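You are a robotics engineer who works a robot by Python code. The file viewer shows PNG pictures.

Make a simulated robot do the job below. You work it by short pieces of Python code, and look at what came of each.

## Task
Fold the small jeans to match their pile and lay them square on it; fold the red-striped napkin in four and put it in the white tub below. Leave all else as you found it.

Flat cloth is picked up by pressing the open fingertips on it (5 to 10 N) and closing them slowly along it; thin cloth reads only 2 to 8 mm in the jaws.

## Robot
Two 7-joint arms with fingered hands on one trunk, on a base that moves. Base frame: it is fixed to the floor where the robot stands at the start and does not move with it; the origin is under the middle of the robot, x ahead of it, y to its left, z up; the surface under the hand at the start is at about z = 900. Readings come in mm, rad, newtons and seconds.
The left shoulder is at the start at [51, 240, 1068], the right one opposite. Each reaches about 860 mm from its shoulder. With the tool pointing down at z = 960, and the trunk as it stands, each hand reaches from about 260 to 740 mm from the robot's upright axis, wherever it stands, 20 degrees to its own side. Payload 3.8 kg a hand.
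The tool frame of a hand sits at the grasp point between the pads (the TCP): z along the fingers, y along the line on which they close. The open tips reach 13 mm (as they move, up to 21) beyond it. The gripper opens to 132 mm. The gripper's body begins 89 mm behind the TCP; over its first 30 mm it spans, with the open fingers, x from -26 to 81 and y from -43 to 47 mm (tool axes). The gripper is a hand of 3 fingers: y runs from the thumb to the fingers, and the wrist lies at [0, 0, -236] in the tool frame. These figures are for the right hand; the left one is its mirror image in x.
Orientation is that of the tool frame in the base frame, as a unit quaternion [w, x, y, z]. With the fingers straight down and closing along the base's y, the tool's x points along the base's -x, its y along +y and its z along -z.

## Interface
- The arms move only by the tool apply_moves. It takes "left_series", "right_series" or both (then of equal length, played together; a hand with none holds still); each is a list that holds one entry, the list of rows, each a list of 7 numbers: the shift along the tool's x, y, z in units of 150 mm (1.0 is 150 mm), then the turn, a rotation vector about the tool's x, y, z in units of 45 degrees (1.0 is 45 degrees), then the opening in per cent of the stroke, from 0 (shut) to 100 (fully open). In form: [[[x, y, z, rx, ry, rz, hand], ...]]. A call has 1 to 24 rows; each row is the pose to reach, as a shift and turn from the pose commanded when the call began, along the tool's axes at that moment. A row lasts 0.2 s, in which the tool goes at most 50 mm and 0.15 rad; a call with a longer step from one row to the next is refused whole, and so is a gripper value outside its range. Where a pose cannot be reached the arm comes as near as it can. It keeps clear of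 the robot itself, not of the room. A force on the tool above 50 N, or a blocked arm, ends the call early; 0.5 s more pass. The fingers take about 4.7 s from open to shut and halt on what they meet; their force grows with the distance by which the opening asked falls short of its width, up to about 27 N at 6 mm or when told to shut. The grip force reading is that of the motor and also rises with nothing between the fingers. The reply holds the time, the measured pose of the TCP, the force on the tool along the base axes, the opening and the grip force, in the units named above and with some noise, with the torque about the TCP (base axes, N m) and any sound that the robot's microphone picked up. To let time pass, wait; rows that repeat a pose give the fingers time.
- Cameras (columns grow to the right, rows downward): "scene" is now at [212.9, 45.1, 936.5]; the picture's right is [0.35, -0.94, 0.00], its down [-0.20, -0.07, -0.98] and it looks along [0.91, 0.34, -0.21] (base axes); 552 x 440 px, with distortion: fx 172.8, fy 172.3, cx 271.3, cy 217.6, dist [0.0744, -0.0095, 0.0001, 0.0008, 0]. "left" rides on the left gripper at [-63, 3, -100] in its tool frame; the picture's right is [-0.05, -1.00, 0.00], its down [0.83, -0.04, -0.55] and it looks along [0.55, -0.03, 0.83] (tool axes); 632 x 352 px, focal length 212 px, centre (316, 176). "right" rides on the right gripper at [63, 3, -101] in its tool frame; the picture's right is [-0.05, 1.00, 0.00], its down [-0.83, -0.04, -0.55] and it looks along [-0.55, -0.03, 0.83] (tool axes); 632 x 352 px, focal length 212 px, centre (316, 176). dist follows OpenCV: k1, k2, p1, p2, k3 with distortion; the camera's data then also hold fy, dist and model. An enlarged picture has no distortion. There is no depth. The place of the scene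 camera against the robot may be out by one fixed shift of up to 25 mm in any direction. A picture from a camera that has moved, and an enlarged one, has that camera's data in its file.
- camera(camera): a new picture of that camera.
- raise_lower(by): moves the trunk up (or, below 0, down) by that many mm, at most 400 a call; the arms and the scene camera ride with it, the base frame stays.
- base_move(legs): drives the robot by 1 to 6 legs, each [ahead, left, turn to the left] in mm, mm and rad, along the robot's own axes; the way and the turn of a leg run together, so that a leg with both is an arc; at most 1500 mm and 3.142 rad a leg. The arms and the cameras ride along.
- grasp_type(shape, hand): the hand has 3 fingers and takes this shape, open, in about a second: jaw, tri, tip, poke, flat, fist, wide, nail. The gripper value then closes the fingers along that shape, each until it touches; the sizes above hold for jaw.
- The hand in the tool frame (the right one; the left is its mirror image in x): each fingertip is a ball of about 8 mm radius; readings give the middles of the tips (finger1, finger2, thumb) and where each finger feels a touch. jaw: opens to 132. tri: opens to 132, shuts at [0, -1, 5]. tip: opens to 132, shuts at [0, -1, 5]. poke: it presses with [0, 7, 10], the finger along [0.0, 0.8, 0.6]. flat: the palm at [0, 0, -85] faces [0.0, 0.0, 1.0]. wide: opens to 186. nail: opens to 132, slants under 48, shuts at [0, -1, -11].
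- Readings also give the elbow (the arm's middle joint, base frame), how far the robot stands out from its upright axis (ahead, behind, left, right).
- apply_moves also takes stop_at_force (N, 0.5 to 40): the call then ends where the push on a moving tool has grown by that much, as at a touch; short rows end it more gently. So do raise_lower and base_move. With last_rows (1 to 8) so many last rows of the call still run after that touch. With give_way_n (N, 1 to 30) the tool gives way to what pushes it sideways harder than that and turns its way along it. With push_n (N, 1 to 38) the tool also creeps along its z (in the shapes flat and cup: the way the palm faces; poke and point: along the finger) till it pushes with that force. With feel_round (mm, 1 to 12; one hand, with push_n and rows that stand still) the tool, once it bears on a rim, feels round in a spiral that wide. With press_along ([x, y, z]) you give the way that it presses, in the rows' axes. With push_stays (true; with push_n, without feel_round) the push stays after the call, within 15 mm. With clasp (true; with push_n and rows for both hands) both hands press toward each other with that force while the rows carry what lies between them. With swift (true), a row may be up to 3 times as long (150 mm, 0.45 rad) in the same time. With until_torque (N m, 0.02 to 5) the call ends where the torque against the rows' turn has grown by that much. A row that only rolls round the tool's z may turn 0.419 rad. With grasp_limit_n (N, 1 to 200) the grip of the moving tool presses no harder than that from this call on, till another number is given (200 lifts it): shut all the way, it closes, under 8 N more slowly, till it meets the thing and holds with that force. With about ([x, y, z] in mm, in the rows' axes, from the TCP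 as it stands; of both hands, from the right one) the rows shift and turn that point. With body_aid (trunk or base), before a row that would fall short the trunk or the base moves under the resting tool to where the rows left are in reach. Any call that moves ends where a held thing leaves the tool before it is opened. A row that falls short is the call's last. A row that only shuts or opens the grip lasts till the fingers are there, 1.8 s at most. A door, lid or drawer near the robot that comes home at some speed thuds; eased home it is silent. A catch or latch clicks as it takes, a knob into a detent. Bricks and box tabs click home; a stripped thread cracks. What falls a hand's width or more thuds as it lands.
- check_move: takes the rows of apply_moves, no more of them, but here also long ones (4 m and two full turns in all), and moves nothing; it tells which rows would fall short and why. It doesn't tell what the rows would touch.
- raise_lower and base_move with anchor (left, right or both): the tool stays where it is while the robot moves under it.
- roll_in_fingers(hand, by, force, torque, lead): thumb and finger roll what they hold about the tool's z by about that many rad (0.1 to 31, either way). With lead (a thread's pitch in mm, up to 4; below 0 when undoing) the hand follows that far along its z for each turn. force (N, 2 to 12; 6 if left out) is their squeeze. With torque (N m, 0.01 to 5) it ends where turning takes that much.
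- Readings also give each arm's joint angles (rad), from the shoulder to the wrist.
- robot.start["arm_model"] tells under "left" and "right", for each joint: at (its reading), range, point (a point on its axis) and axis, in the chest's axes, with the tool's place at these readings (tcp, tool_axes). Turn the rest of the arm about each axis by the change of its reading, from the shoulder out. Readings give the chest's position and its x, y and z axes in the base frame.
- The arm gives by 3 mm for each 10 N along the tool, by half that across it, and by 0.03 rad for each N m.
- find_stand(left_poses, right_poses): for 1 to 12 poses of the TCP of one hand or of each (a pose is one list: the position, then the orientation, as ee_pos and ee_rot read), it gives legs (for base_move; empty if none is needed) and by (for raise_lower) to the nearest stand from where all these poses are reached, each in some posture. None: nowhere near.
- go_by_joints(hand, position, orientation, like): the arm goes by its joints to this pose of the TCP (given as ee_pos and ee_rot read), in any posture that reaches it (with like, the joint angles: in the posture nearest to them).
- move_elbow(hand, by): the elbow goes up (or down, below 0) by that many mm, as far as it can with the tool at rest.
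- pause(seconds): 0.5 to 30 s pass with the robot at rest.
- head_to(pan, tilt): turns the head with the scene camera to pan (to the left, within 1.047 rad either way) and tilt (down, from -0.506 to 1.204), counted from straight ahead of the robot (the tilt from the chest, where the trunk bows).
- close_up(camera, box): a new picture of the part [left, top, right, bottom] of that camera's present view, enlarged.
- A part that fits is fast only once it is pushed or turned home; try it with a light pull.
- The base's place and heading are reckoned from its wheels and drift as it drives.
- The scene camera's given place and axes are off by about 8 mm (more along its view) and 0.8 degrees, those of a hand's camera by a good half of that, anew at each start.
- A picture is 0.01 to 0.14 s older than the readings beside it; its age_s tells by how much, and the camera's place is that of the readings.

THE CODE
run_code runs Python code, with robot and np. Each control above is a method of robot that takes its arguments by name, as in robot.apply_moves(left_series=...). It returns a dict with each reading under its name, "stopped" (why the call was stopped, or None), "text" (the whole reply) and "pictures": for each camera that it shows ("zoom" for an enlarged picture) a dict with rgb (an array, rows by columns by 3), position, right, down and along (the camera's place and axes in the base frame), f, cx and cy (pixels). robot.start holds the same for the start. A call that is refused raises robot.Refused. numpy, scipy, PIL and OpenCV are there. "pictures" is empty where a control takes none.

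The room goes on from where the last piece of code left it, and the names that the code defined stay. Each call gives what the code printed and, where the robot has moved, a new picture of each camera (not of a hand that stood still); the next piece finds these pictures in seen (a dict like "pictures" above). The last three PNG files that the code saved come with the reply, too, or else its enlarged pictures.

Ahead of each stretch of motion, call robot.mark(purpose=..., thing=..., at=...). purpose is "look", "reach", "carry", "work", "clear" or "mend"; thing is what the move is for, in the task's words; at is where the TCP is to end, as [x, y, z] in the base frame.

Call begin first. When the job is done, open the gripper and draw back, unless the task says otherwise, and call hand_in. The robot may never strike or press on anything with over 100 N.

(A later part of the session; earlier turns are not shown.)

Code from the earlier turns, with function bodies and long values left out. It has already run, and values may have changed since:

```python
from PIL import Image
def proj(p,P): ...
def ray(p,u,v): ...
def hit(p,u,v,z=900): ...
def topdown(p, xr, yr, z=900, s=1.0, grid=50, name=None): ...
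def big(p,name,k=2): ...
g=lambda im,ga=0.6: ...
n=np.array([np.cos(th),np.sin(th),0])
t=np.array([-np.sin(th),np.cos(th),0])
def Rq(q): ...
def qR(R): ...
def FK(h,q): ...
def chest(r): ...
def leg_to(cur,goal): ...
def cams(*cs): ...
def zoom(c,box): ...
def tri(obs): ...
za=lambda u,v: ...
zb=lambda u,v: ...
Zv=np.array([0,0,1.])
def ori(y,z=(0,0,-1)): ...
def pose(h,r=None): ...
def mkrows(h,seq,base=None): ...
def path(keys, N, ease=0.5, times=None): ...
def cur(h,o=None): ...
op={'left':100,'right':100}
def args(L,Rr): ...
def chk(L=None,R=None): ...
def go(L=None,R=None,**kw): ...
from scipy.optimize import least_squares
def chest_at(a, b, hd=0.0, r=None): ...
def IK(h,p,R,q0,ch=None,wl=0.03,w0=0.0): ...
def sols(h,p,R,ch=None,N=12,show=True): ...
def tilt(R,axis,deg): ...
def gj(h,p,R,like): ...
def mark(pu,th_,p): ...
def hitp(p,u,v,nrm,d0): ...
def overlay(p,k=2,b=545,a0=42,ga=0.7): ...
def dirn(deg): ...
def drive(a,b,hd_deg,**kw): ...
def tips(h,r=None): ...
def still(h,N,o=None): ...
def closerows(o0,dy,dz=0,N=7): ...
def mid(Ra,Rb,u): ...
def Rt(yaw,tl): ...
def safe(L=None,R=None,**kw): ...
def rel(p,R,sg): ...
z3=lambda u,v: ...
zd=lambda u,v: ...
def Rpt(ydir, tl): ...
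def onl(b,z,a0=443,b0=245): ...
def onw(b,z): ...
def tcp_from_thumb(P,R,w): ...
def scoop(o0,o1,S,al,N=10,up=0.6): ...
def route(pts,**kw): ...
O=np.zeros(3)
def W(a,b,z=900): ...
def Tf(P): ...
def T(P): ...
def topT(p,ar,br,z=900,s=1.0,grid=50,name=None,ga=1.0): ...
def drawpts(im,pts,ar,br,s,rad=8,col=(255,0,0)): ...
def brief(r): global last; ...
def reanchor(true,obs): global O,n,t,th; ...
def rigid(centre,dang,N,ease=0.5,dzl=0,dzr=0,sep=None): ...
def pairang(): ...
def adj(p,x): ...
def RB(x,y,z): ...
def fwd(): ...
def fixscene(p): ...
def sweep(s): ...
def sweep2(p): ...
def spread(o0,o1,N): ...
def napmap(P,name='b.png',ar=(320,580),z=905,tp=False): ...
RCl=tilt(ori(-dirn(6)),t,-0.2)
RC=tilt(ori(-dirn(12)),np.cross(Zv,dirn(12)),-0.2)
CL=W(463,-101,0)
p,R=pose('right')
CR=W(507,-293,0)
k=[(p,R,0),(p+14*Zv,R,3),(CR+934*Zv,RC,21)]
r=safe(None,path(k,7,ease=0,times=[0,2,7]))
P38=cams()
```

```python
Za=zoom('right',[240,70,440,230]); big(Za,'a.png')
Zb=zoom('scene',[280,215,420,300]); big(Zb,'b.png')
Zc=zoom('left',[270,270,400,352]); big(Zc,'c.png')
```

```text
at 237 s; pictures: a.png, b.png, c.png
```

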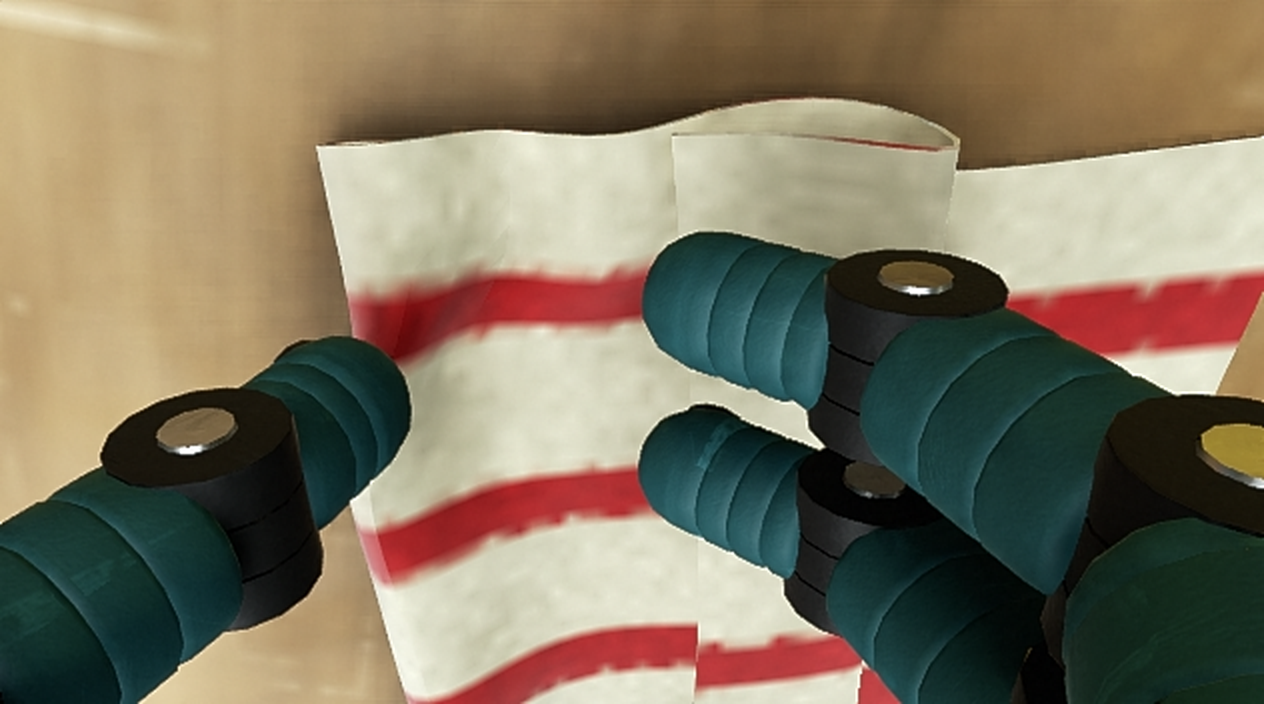

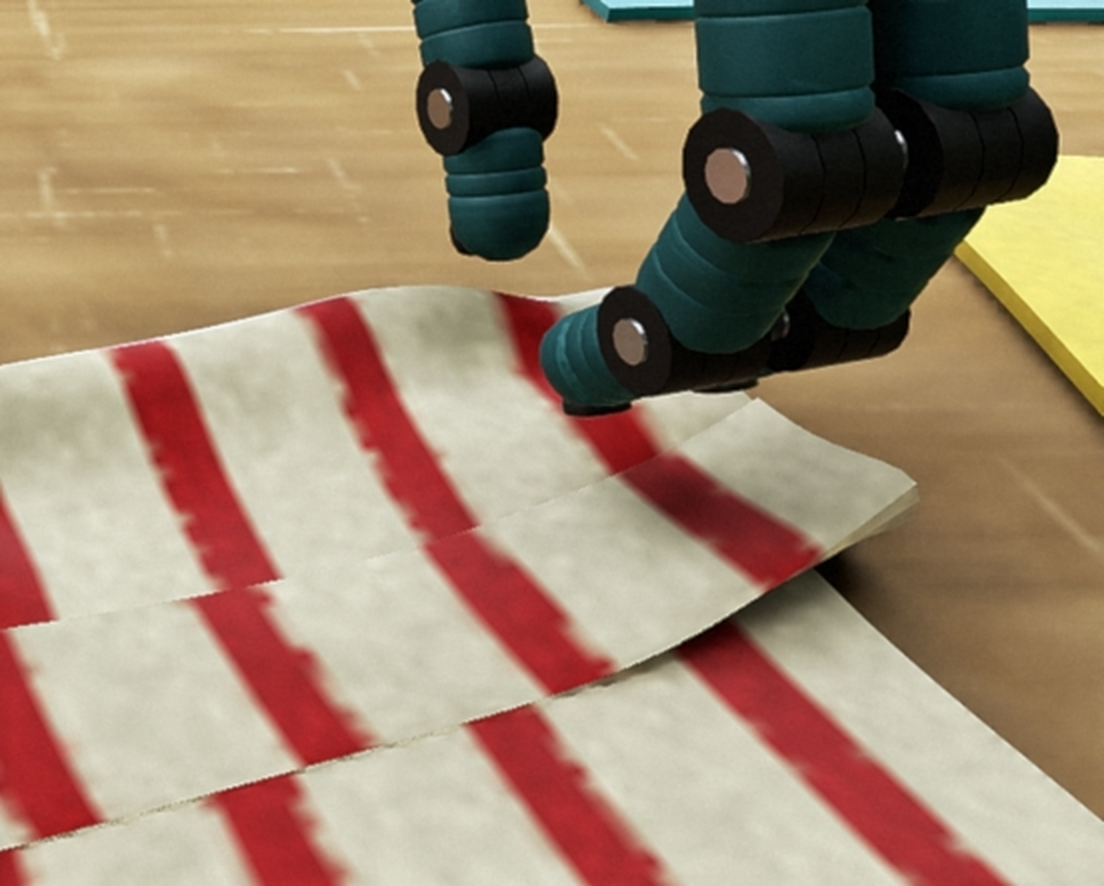

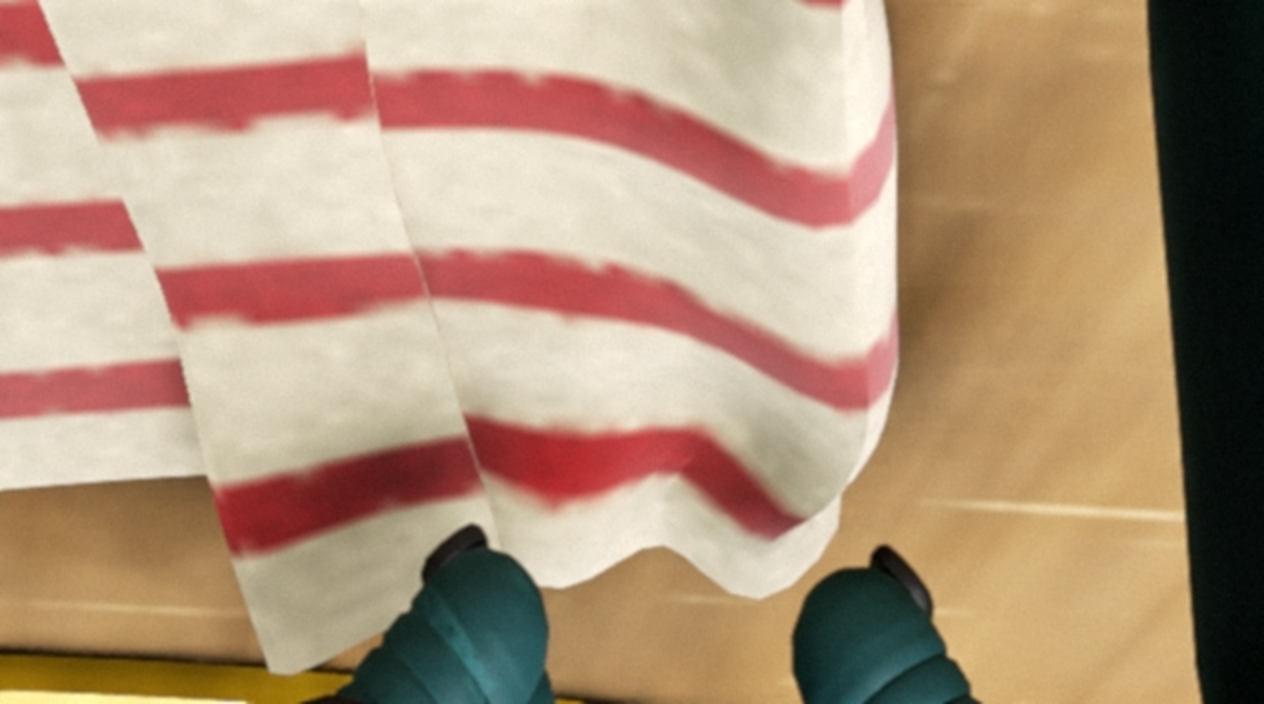

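```python
RC=tilt(ori(-dirn(15)),np.cross(Zv,dirn(15)),-0.5)
CR=W(517,-275,0)
r=safe(None,path([cur('right'),(CR+936*Zv,RC,21),(CR+919*Zv,RC,21)],5))
r=robot.apply_moves(right_series=[still('right',5)],push_n=8); brief(r); print(r['right_moment'],[T(x) for x in tips('right')])
za_=zoom('right',[210,70,430,250])['rgb']
r=robot.apply_moves(right_series=[closerows(21,2,2.5,N=8)],push_n=8); op.update(right=0); brief(r); print(r['right_fingertips'])
Image.fromarray(np.hstack([za_,zoom('right',[210,70,430,250])['rgb']])).save('a.png')
```

```text
t=238.7 stopped=None base T[  71. -173.] hd=-0.8 trunk=[-480.0, 1.0] out=[500.0, 280.0, 430.0, 390.0]
 left: T[ 454.3 -102.9  913.2] F[-0.5, 0.8, 6.8] w=9.4 gf=26.9 q=[1.517, 0.812, -1.363, 1.977, -1.644, 1.443, 1.597]
 right: T[ 516.5 -275.3  918.7] F[0.5, -0.2, 0.0] w=28.5 gf=0.1 q=[2.012, 0.771, -2.016, 1.761, -1.216, 0.949, 0.902]
t=239.8 stopped=None base T[  71. -173.] hd=-0.8 trunk=[-480.0, 1.0] out=[500.0, 280.0, 430.0, 390.0]
 left: T[ 454.1 -102.9  913.1] F[0.2, 1.3, 8.0] w=9.4 gf=26.7 q=[1.515, 0.81, -1.363, 1.976, -1.644, 1.442, 1.595]
 right: T[ 515.9 -275.1  914. ] F[0.2, -1.9, 10.7] w=28.5 gf=0.0 q=[2.0, 0.763, -2.018, 1.752, -1.218, 0.948, 0.901]
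[-0.19, 0.2, 0.02] [array([ 499., -292.,  909.]), array([ 492., -269.,  909.]), array([ 538., -269.,  910.])]
t=242.8 stopped=None base T[  71. -173.] hd=-0.8 trunk=[-480.0, 1.0] out=[500.0, 280.0, 430.0, 390.0]
 left: T[ 454.1 -102.9  913.1] F[0.3, 0.8, 6.9] w=9.4 gf=27.4 q=[1.517, 0.81, -1.363, 1.976, -1.644, 1.442, 1.597]
 right: T[ 515.2 -275.5  912.1] F[0.2, -0.5, 8.5] w=11.3 gf=26.2 q=[2.0, 0.768, -2.021, 1.763, -1.23, 0.934, 0.909]
[[12.1, 8.0, 2.4], [-11.2, 8.6, 2.8], [-0.6, -8.9, 1.8]]
at 243 s; pictures: scene, right, a.png
```

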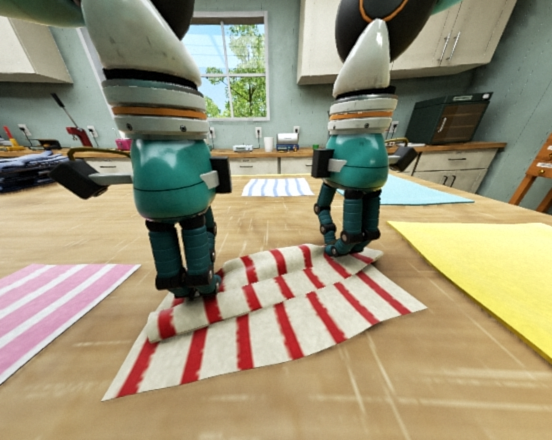

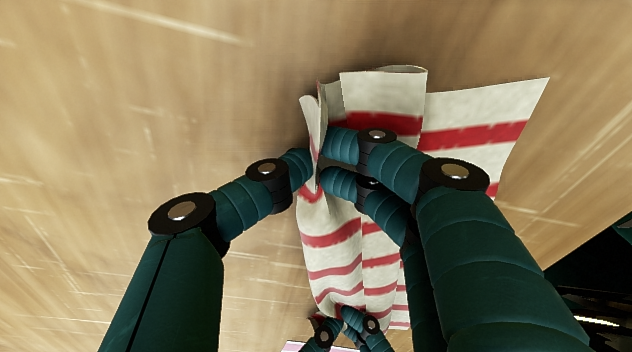

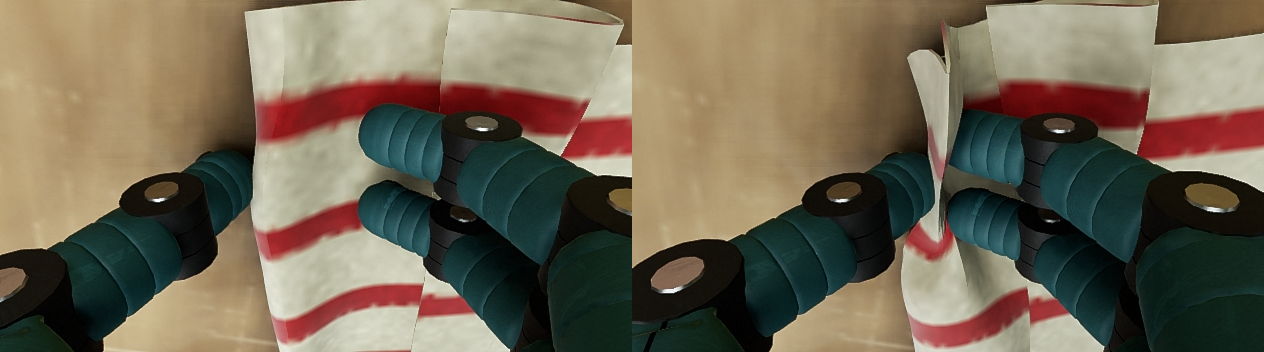

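```python
RV=ori(-n)
mark("mend","red-striped napkin",W(450,-278,1075))
kl=[cur('left'),(W(452,-101,975),mid(pose('left')[1],RV,.3),0),(W(448,-94,1075),RV,0)]
kr=[cur('right'),(W(503,-276,975),mid(pose('right')[1],RV,.3),0),(W(448,-278,1075),RV,0)]
r=safe(path(kl,12,times=[0,1,2.6]),path(kr,12,times=[0,1,2.6]))
P39=cams(); big(P39['scene'],'a.png')
Image.fromarray(np.vstack([zoom('left',[150,40,480,352])['rgb'],zoom('right',[150,40,480,352])['rgb']])).resize((948,1056),Image.LANCZOS).save('b.png')
```

```text
t=245.8 stopped=None base T[  71. -173.] hd=-0.8 trunk=[-480.0, 1.0] out=[430.0, 280.0, 430.0, 420.0]
 left: T[ 447.9  -92.8 1073.4] F[-0.1, -0.1, -0.2] w=9.0 gf=26.5 q=[1.751, 0.918, -1.152, 1.967, -1.304, 1.669, 1.456]
 right: T[ 448.4 -277.3 1071.4] F[0.2, -0.2, -0.3] w=10.1 gf=27.2 q=[2.337, 0.972, -1.927, 1.976, -0.974, 1.178, 1.18]
at 246 s; pictures: scene, right, left, a.png, b.png
```

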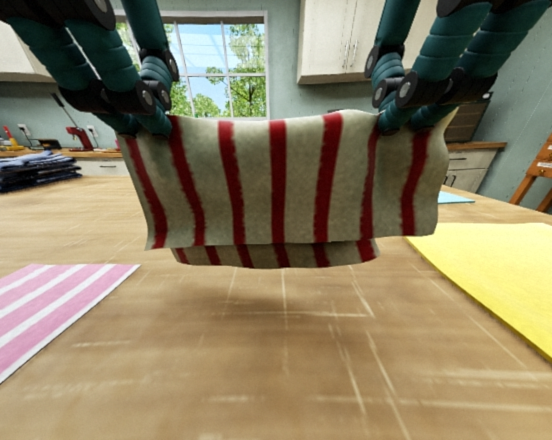

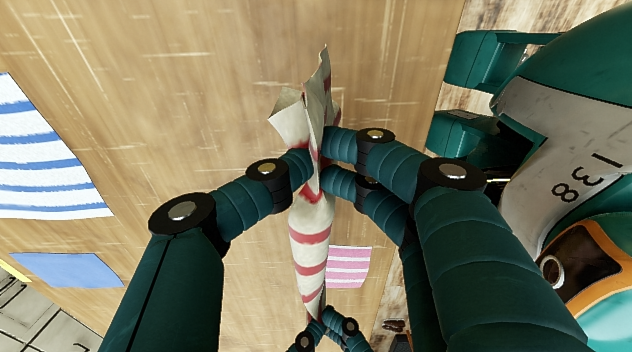

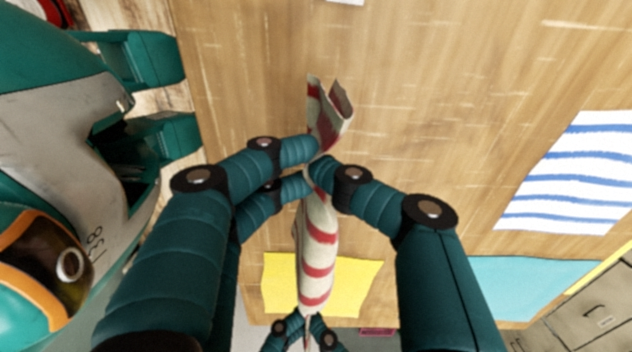

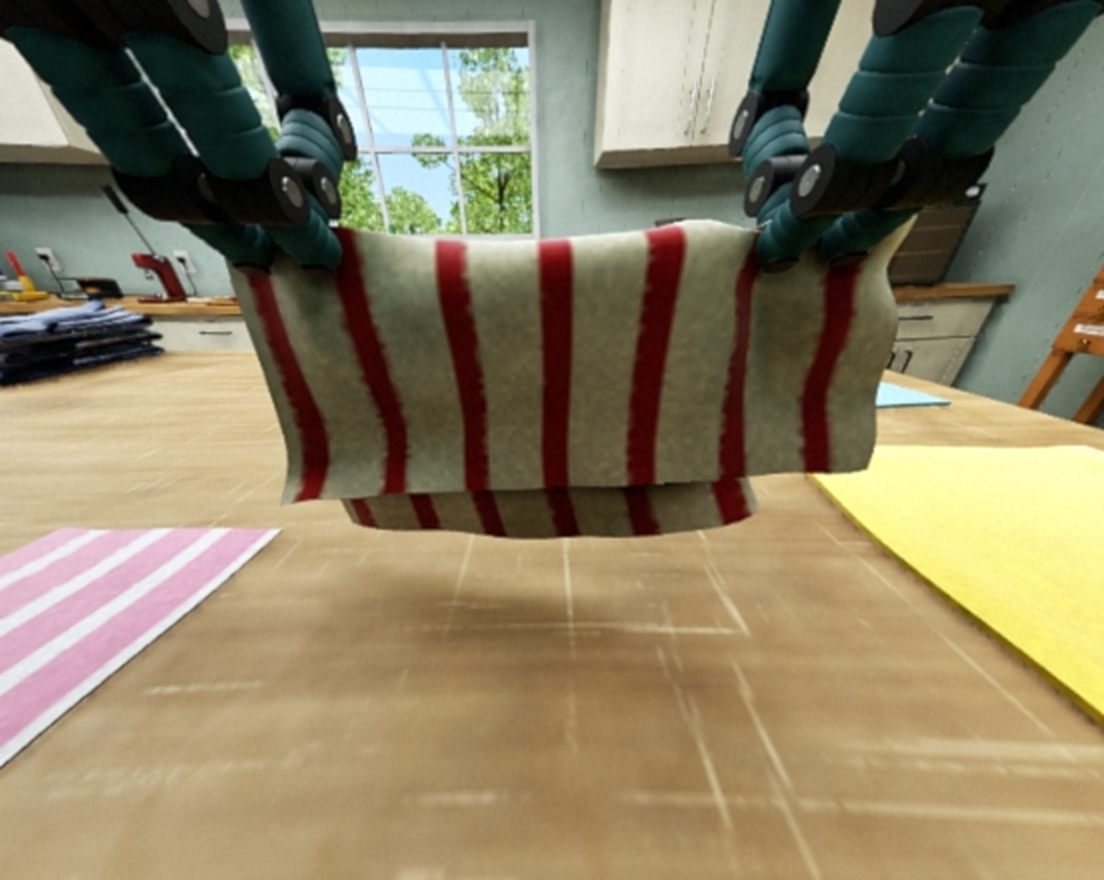

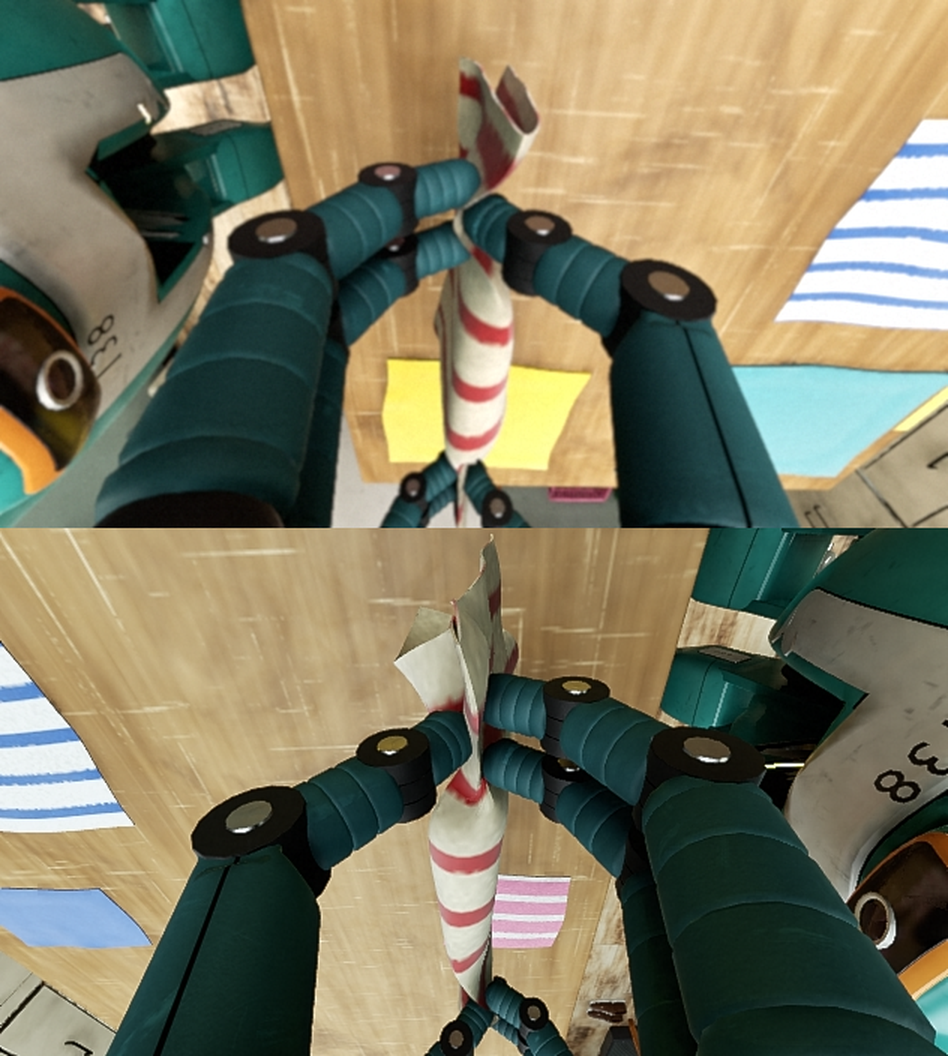

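```python
ZS=zoom('scene',[100,90,470,290]); Image.fromarray(g(ZS['rgb'],0.7)).resize((1104,886),Image.LANCZOS).save('a.png')
ps=P39['scene']; print(T(ps['position']))
obs=[(tips('left')[0],(250,250)),(tips('left')[1],(315,248)),(tips('right')[1],(783,245)),(tips('right')[0],(850,240))]
def calib(p,obs,k=2):
    s=least_squares(lambda x:np.r_[np.concatenate([(proj(adj(p,x),P)*k-np.array(uv))/4 for P,uv in obs]),(x[:3]-(-30*fwd()))/12,x[3:]/0.012],np.zeros(6))
    print(np.round([s.x[:3]@n,s.x[:3]@t,s.x[2]],1),np.degrees(s.x[3:]).round(2),np.round(s.fun[:2*len(obs)]*4)); return s.x
xs=calib(ps,obs); pa=adj(ps,xs)
for nm,a,b in [('front',(282,503),(868,467)),('back',(350,520),(757,512))]:
    for nn in (400,420,440,460,480):
        A=hitp(pa,a[0]/2,a[1]/2,n,nn+O@n); B=hitp(pa,b[0]/2,b[1]/2,n,nn+O@n); print(nm,T(A),T(B),round(np.linalg.norm(A-B)))
big(zoom('left',[270,60,390,170]),'b.png'); big(zoom('right',[250,30,370,170]),'c.png')
```

```text
[ 307. -177. 1058.]
[-7.5 -6.3  7.2] [1.03 0.42 0.22] [-3. -2.  5. -1.  1.  0. -1.  2.]
front [400. -92. 993.] [ 400. -287. 1003.] 195
front [420. -74. 978.] [ 420. -307.  991.] 233
front [440. -56. 964.] [ 440. -328.  979.] 272
front [460. -38. 949.] [ 460. -348.  966.] 310
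front [480. -20. 935.] [ 480. -369.  954.] 349
back [ 400. -113.  984.] [ 400. -257.  985.] 144
back [420. -99. 968.] [ 420. -272.  969.] 173
back [440. -85. 952.] [ 440. -286.  953.] 202
back [460. -71. 936.] [ 460. -301.  937.] 230
back [480. -57. 920.] [ 480. -316.  921.] 259
at 247 s; pictures: a.png, b.png, c.png
```

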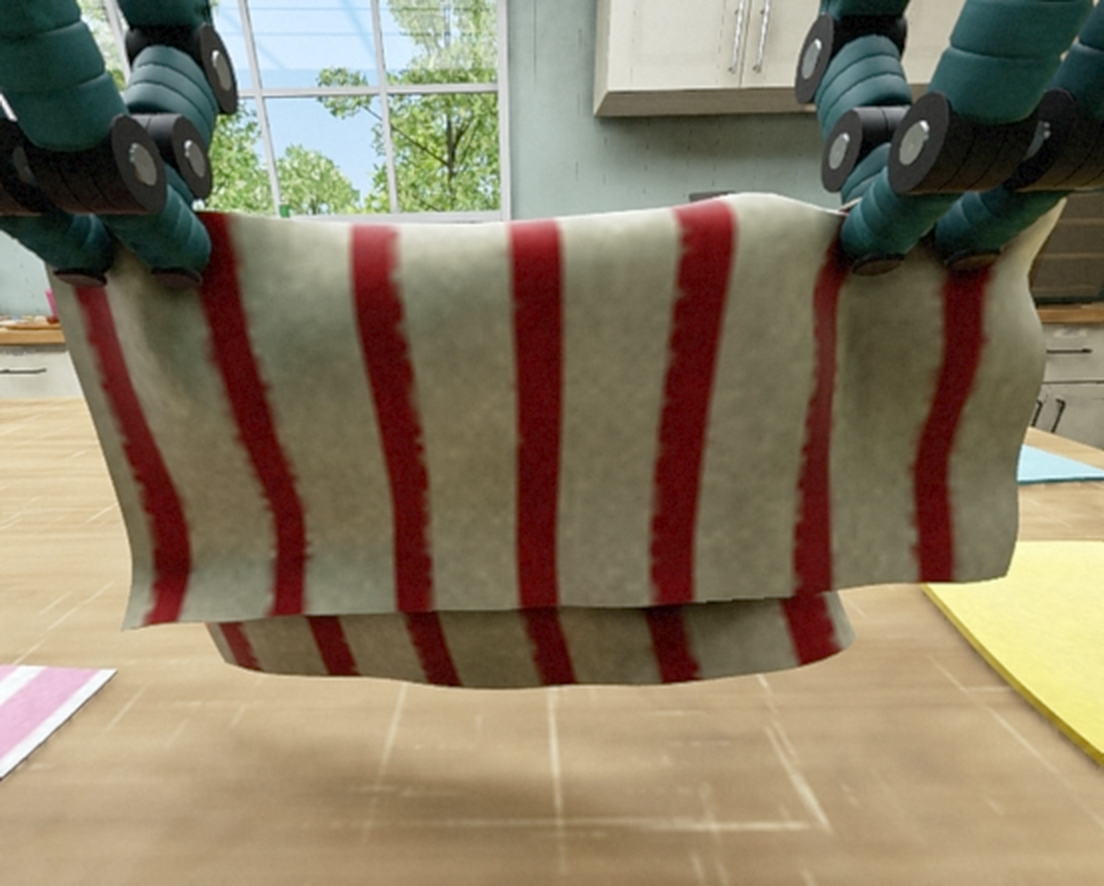

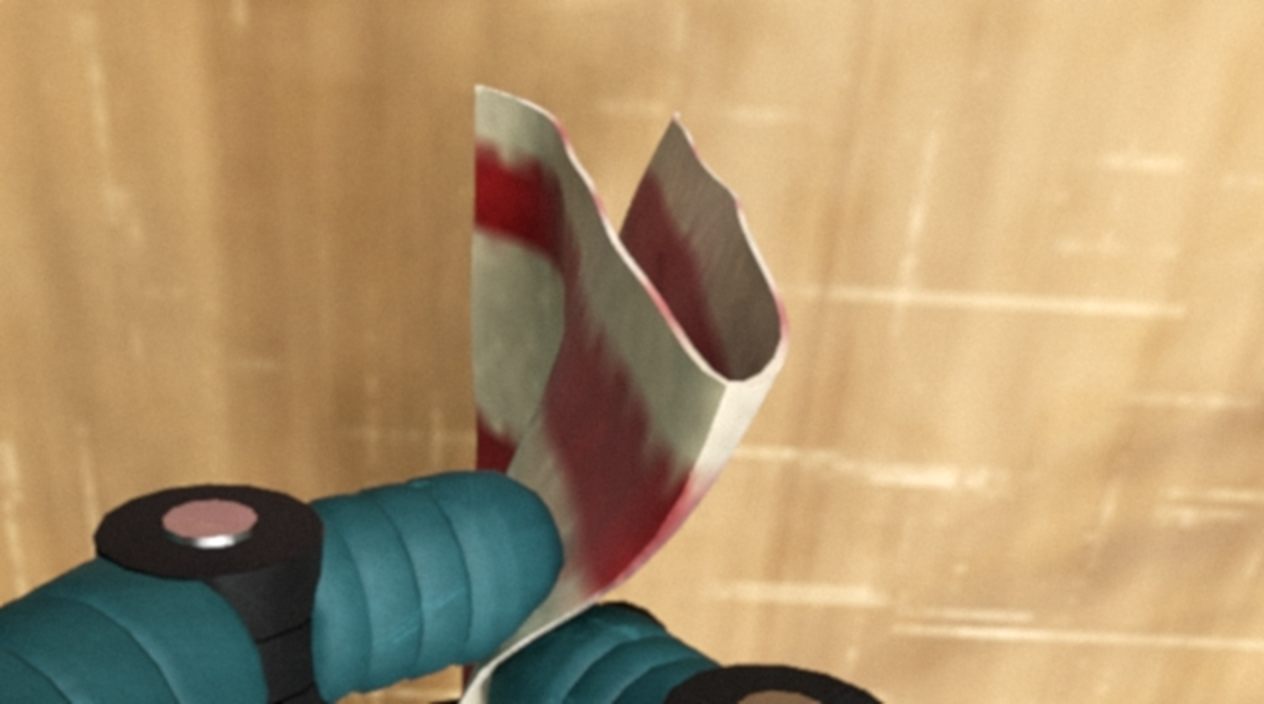

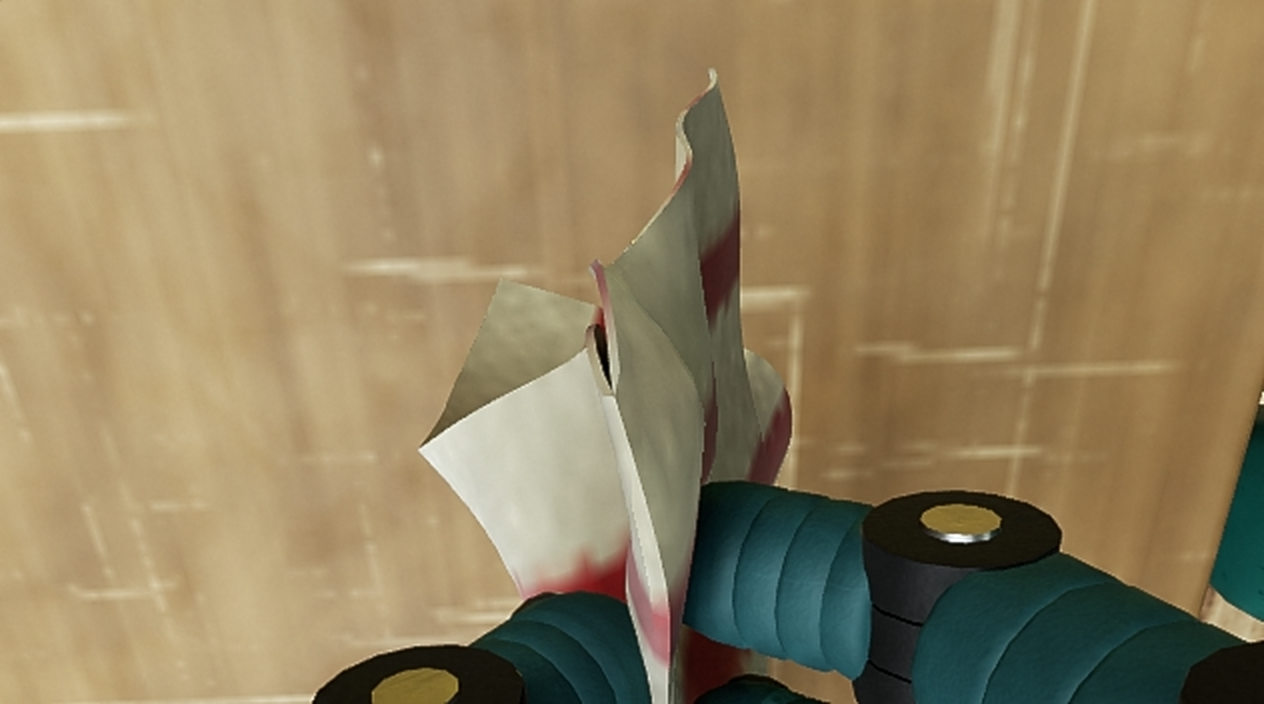

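```python
mark("work","red-striped napkin",W(502,-278,922))
kl=[cur('left'),(W(408,-93,1062),RV,0),(W(403,-93,1042),RV,0),(W(428,-93,1008),RV,0),(W(447,-93,989),RV,0)]
kr=[cur('right'),(W(408,-277.5,1058),RV,0),(W(403,-277.5,1035),RV,0),(W(423,-277.5,1000),RV,0),(W(440,-277.5,981),RV,0)]
tm=[0,4,6.5,10,12]
r=safe(path(kl,14,times=tm,ease=0.3),path(kr,14,times=tm,ease=0.3))
P40=cams(); big(P40['scene'],'a.png'); napmap(P40,z=902)
```

```text
t=250.3 stopped=None base T[  71. -173.] hd=-0.8 trunk=[-480.0, 1.0] out=[430.0, 280.0, 440.0, 410.0]
 left: T[447.7 -93.4 988.3] F[0.1, -0.1, -0.2] w=9.0 gf=26.5 q=[1.607, 0.881, -1.248, 2.019, -1.482, 1.555, 1.487]
 right: T[ 440.3 -278.1  981.3] F[0.2, -0.3, -0.1] w=10.1 gf=27.1 q=[2.211, 0.89, -2.023, 2.063, -1.171, 0.969, 1.319]
at 250 s; pictures: scene, right, left, a.png, b.png
```

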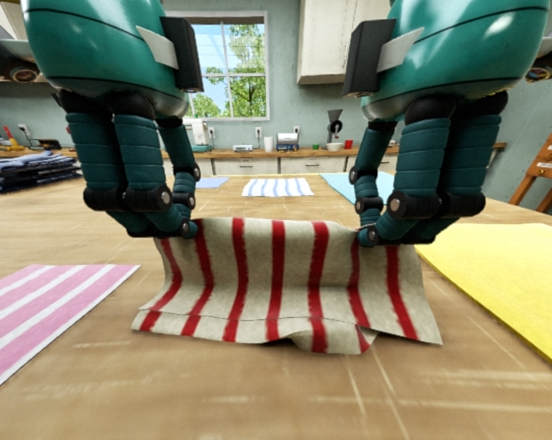

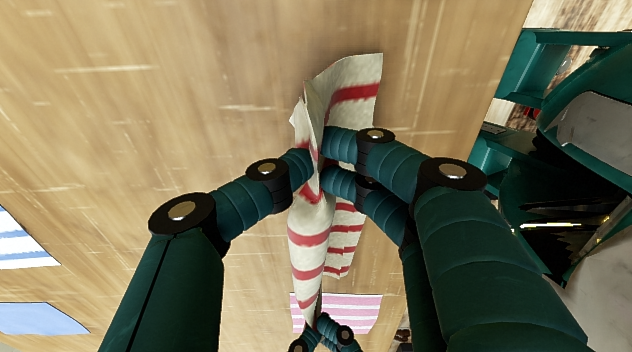

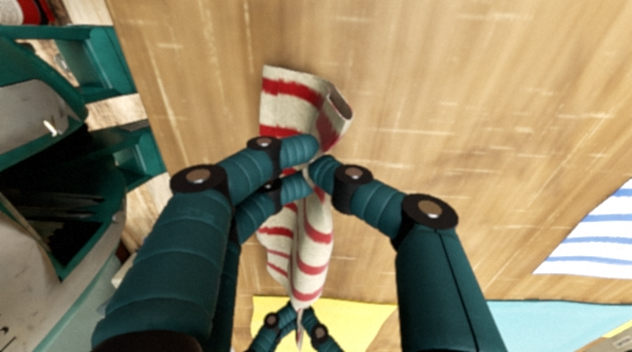

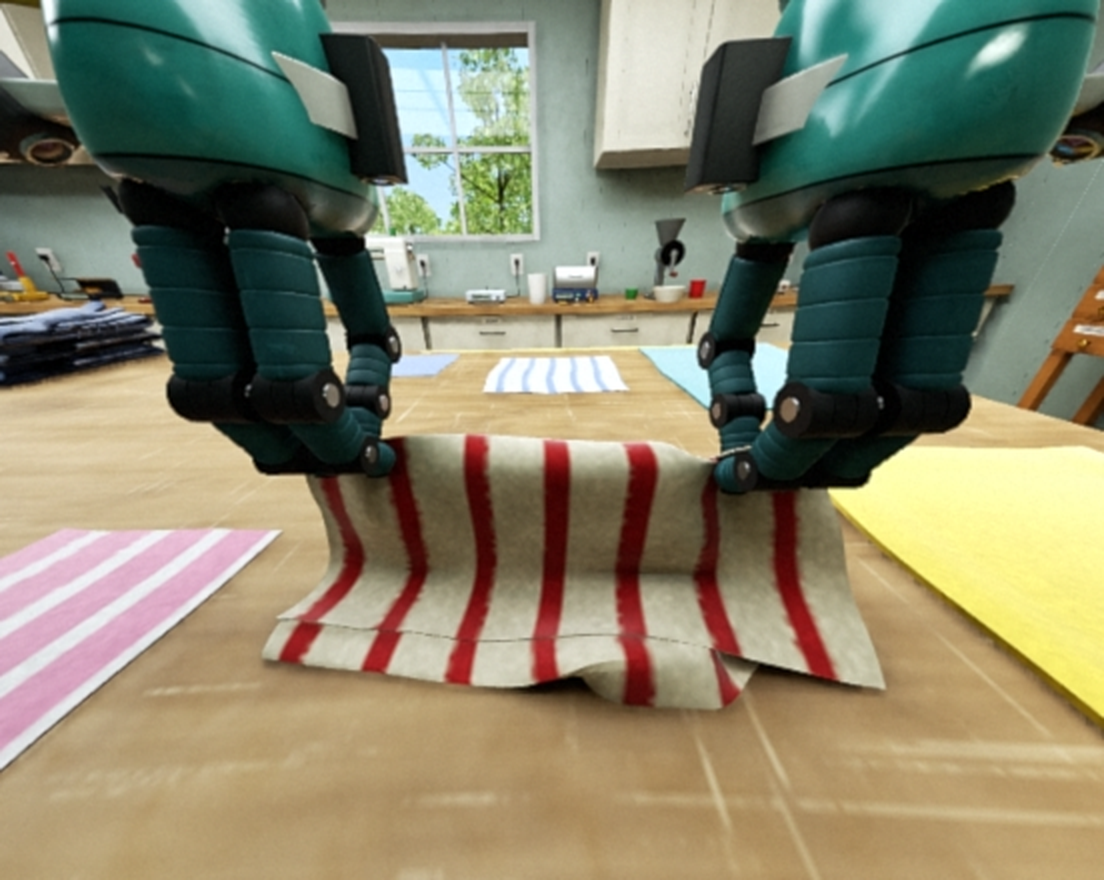

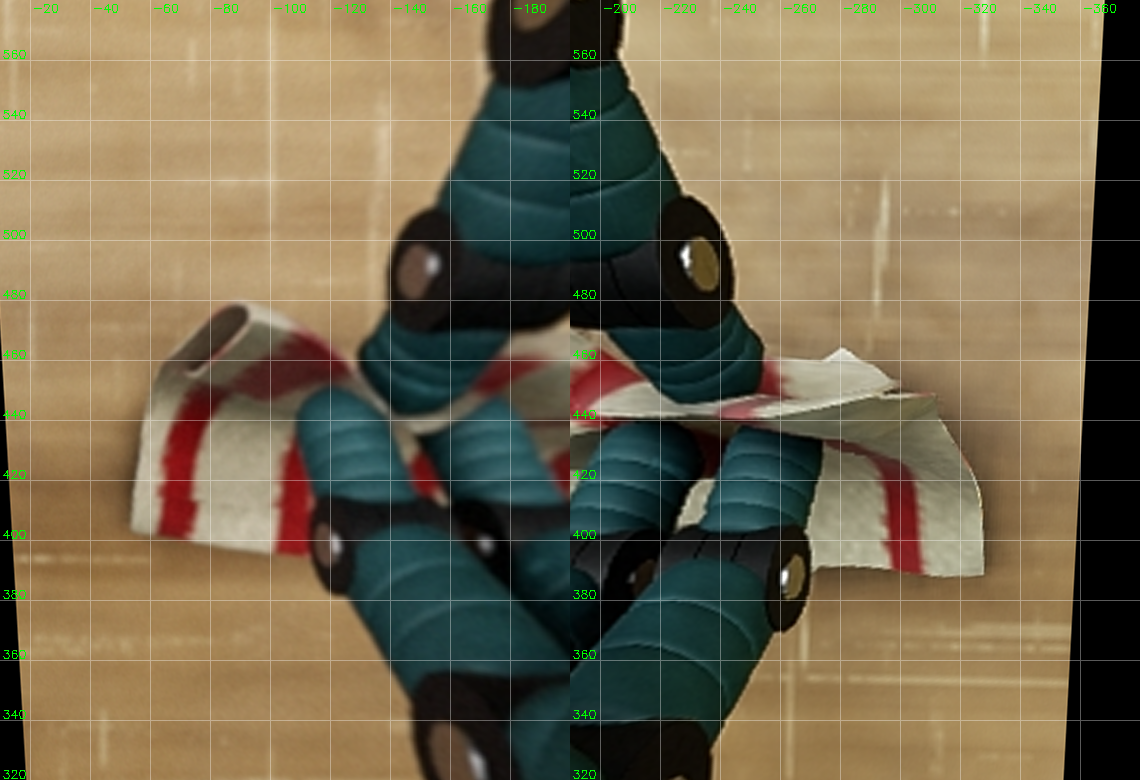

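```python
Image.fromarray(g(zoom('scene',[300,230,460,370])['rgb'],0.7)).resize((1104,886),Image.LANCZOS).save('a.png')
Image.fromarray(g(zoom('right',[260,40,400,170])['rgb'],0.8)).resize((1264,704),Image.LANCZOS).save('b.png')
big(zoom('left',[235,190,365,352]),'c.png')
```

```text
at 250 s; pictures: a.png, b.png, c.png
```

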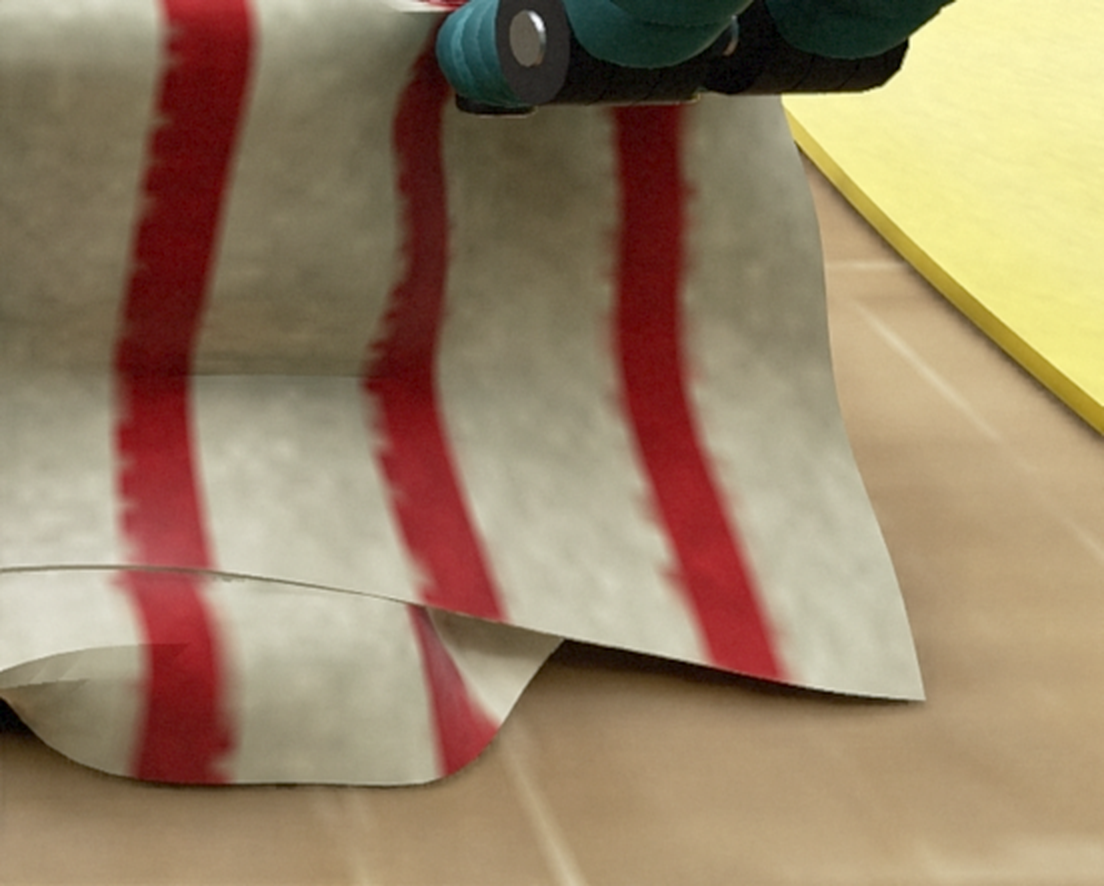

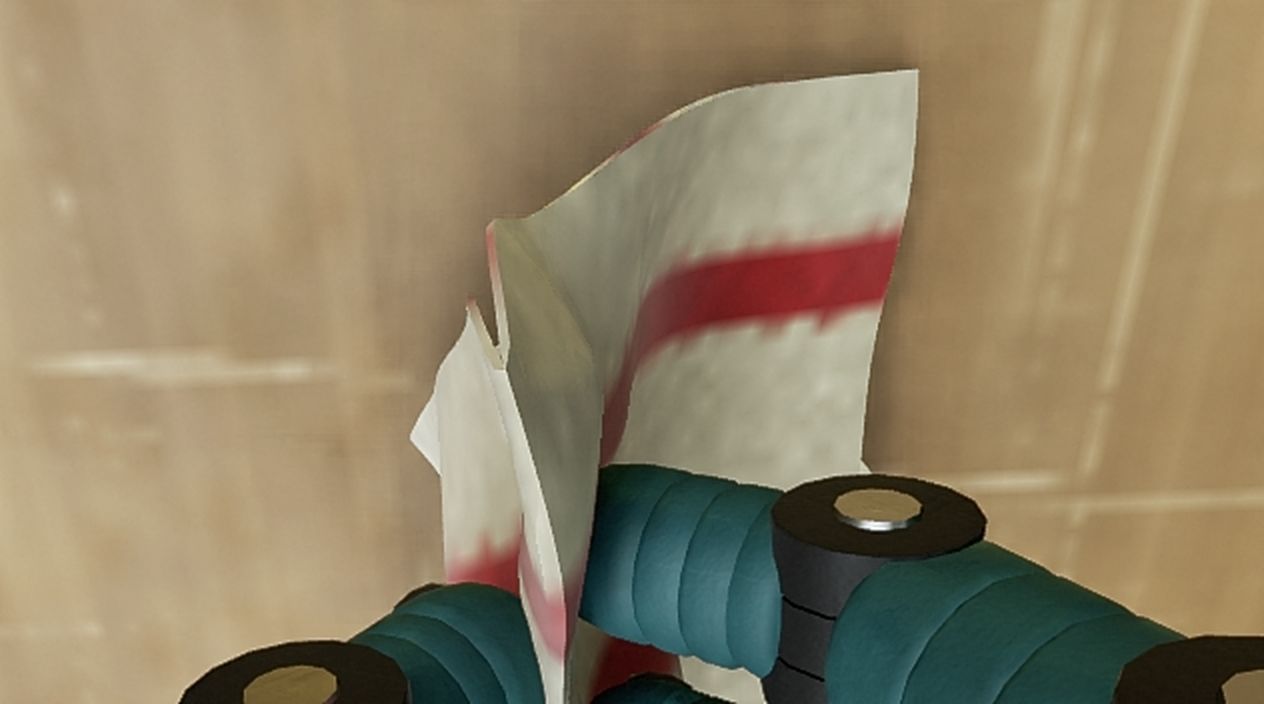

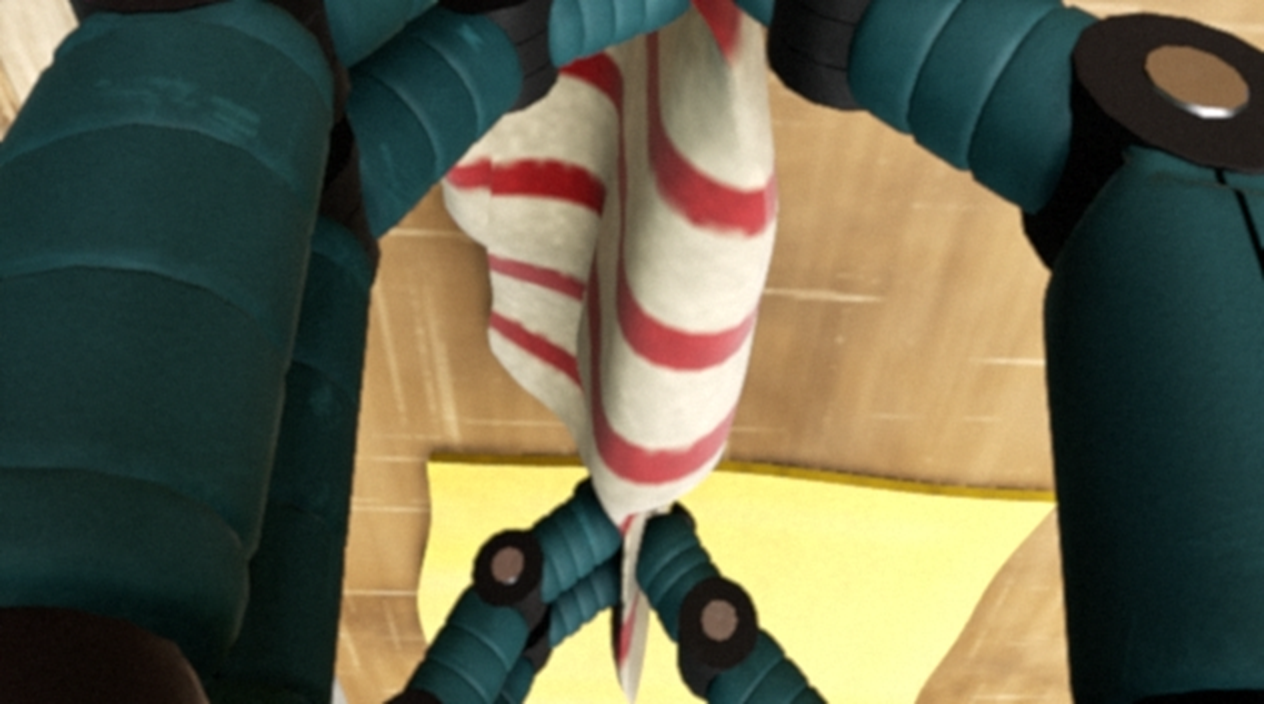

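```python
P=cams()
big(P['scene'],'a.png',2); big(P['left'],'b.png',2); big(P['right'],'c.png',2)
print(last['text'])
```

```text
time: 250.3
left_ee_pos: [420.5, 106.0, 988.3]
left_ee_rot: [0.0, 0.845, -0.535, 0.0]
left_ft_force: [0.1, -0.1, -0.2]
left_moment: [0.0, 0.02, -0.02]
left_grip_width: 9.0
left_finger_force: 26.5
left_shape: jaw
left_fingertips: [[-12.4, 5.7, 2.3], [12.7, 6.5, 1.8], [0.0, -4.3, -0.3]]
left_joint angles: [1.607, 0.881, -1.248, 2.019, -1.482, 1.555, 1.487]
left_elbow: [246.0, 349.1, 1226.9]
right_ee_pos: [492.0, -64.4, 981.3]
right_ee_rot: [0.001, 0.843, -0.538, 0.002]
right_ft_force: [0.2, -0.3, -0.1]
right_moment: [0.05, 0.04, 0.01]
right_grip_width: 10.1
right_finger_force: 27.1
right_shape: jaw
right_fingertips: [[11.2, 6.7, 3.0], [-11.2, 8.6, 2.8], [-0.6, -8.9, 1.8]]
right_joint angles: [2.211, 0.89, -2.023, 2.063, -1.171, 0.969, 1.319]
right_elbow: [511.1, -316.1, 1376.9]
left joints allow a turn about the tool's z of: [4.363, -1.571]
right joints allow a turn about the tool's z of: [2.094, -4.363]
trunk travel left (down, up): [-480.0, 1.0]
robot x, y, heading: [113.0, -125.3, 0.423]
stands out: [430.0, 280.0, 440.0, 410.0]
chest position: [100.6, -133.3, 1183.3]
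chest axes: [[0.9024, 0.413, -0.123], [-0.4162, 0.9093, 0.0], [0.1119, 0.0512, 0.9924]]
head pan, tilt: [0.002, 0.45]
at 250 s; pictures: a.png, b.png, c.png
```

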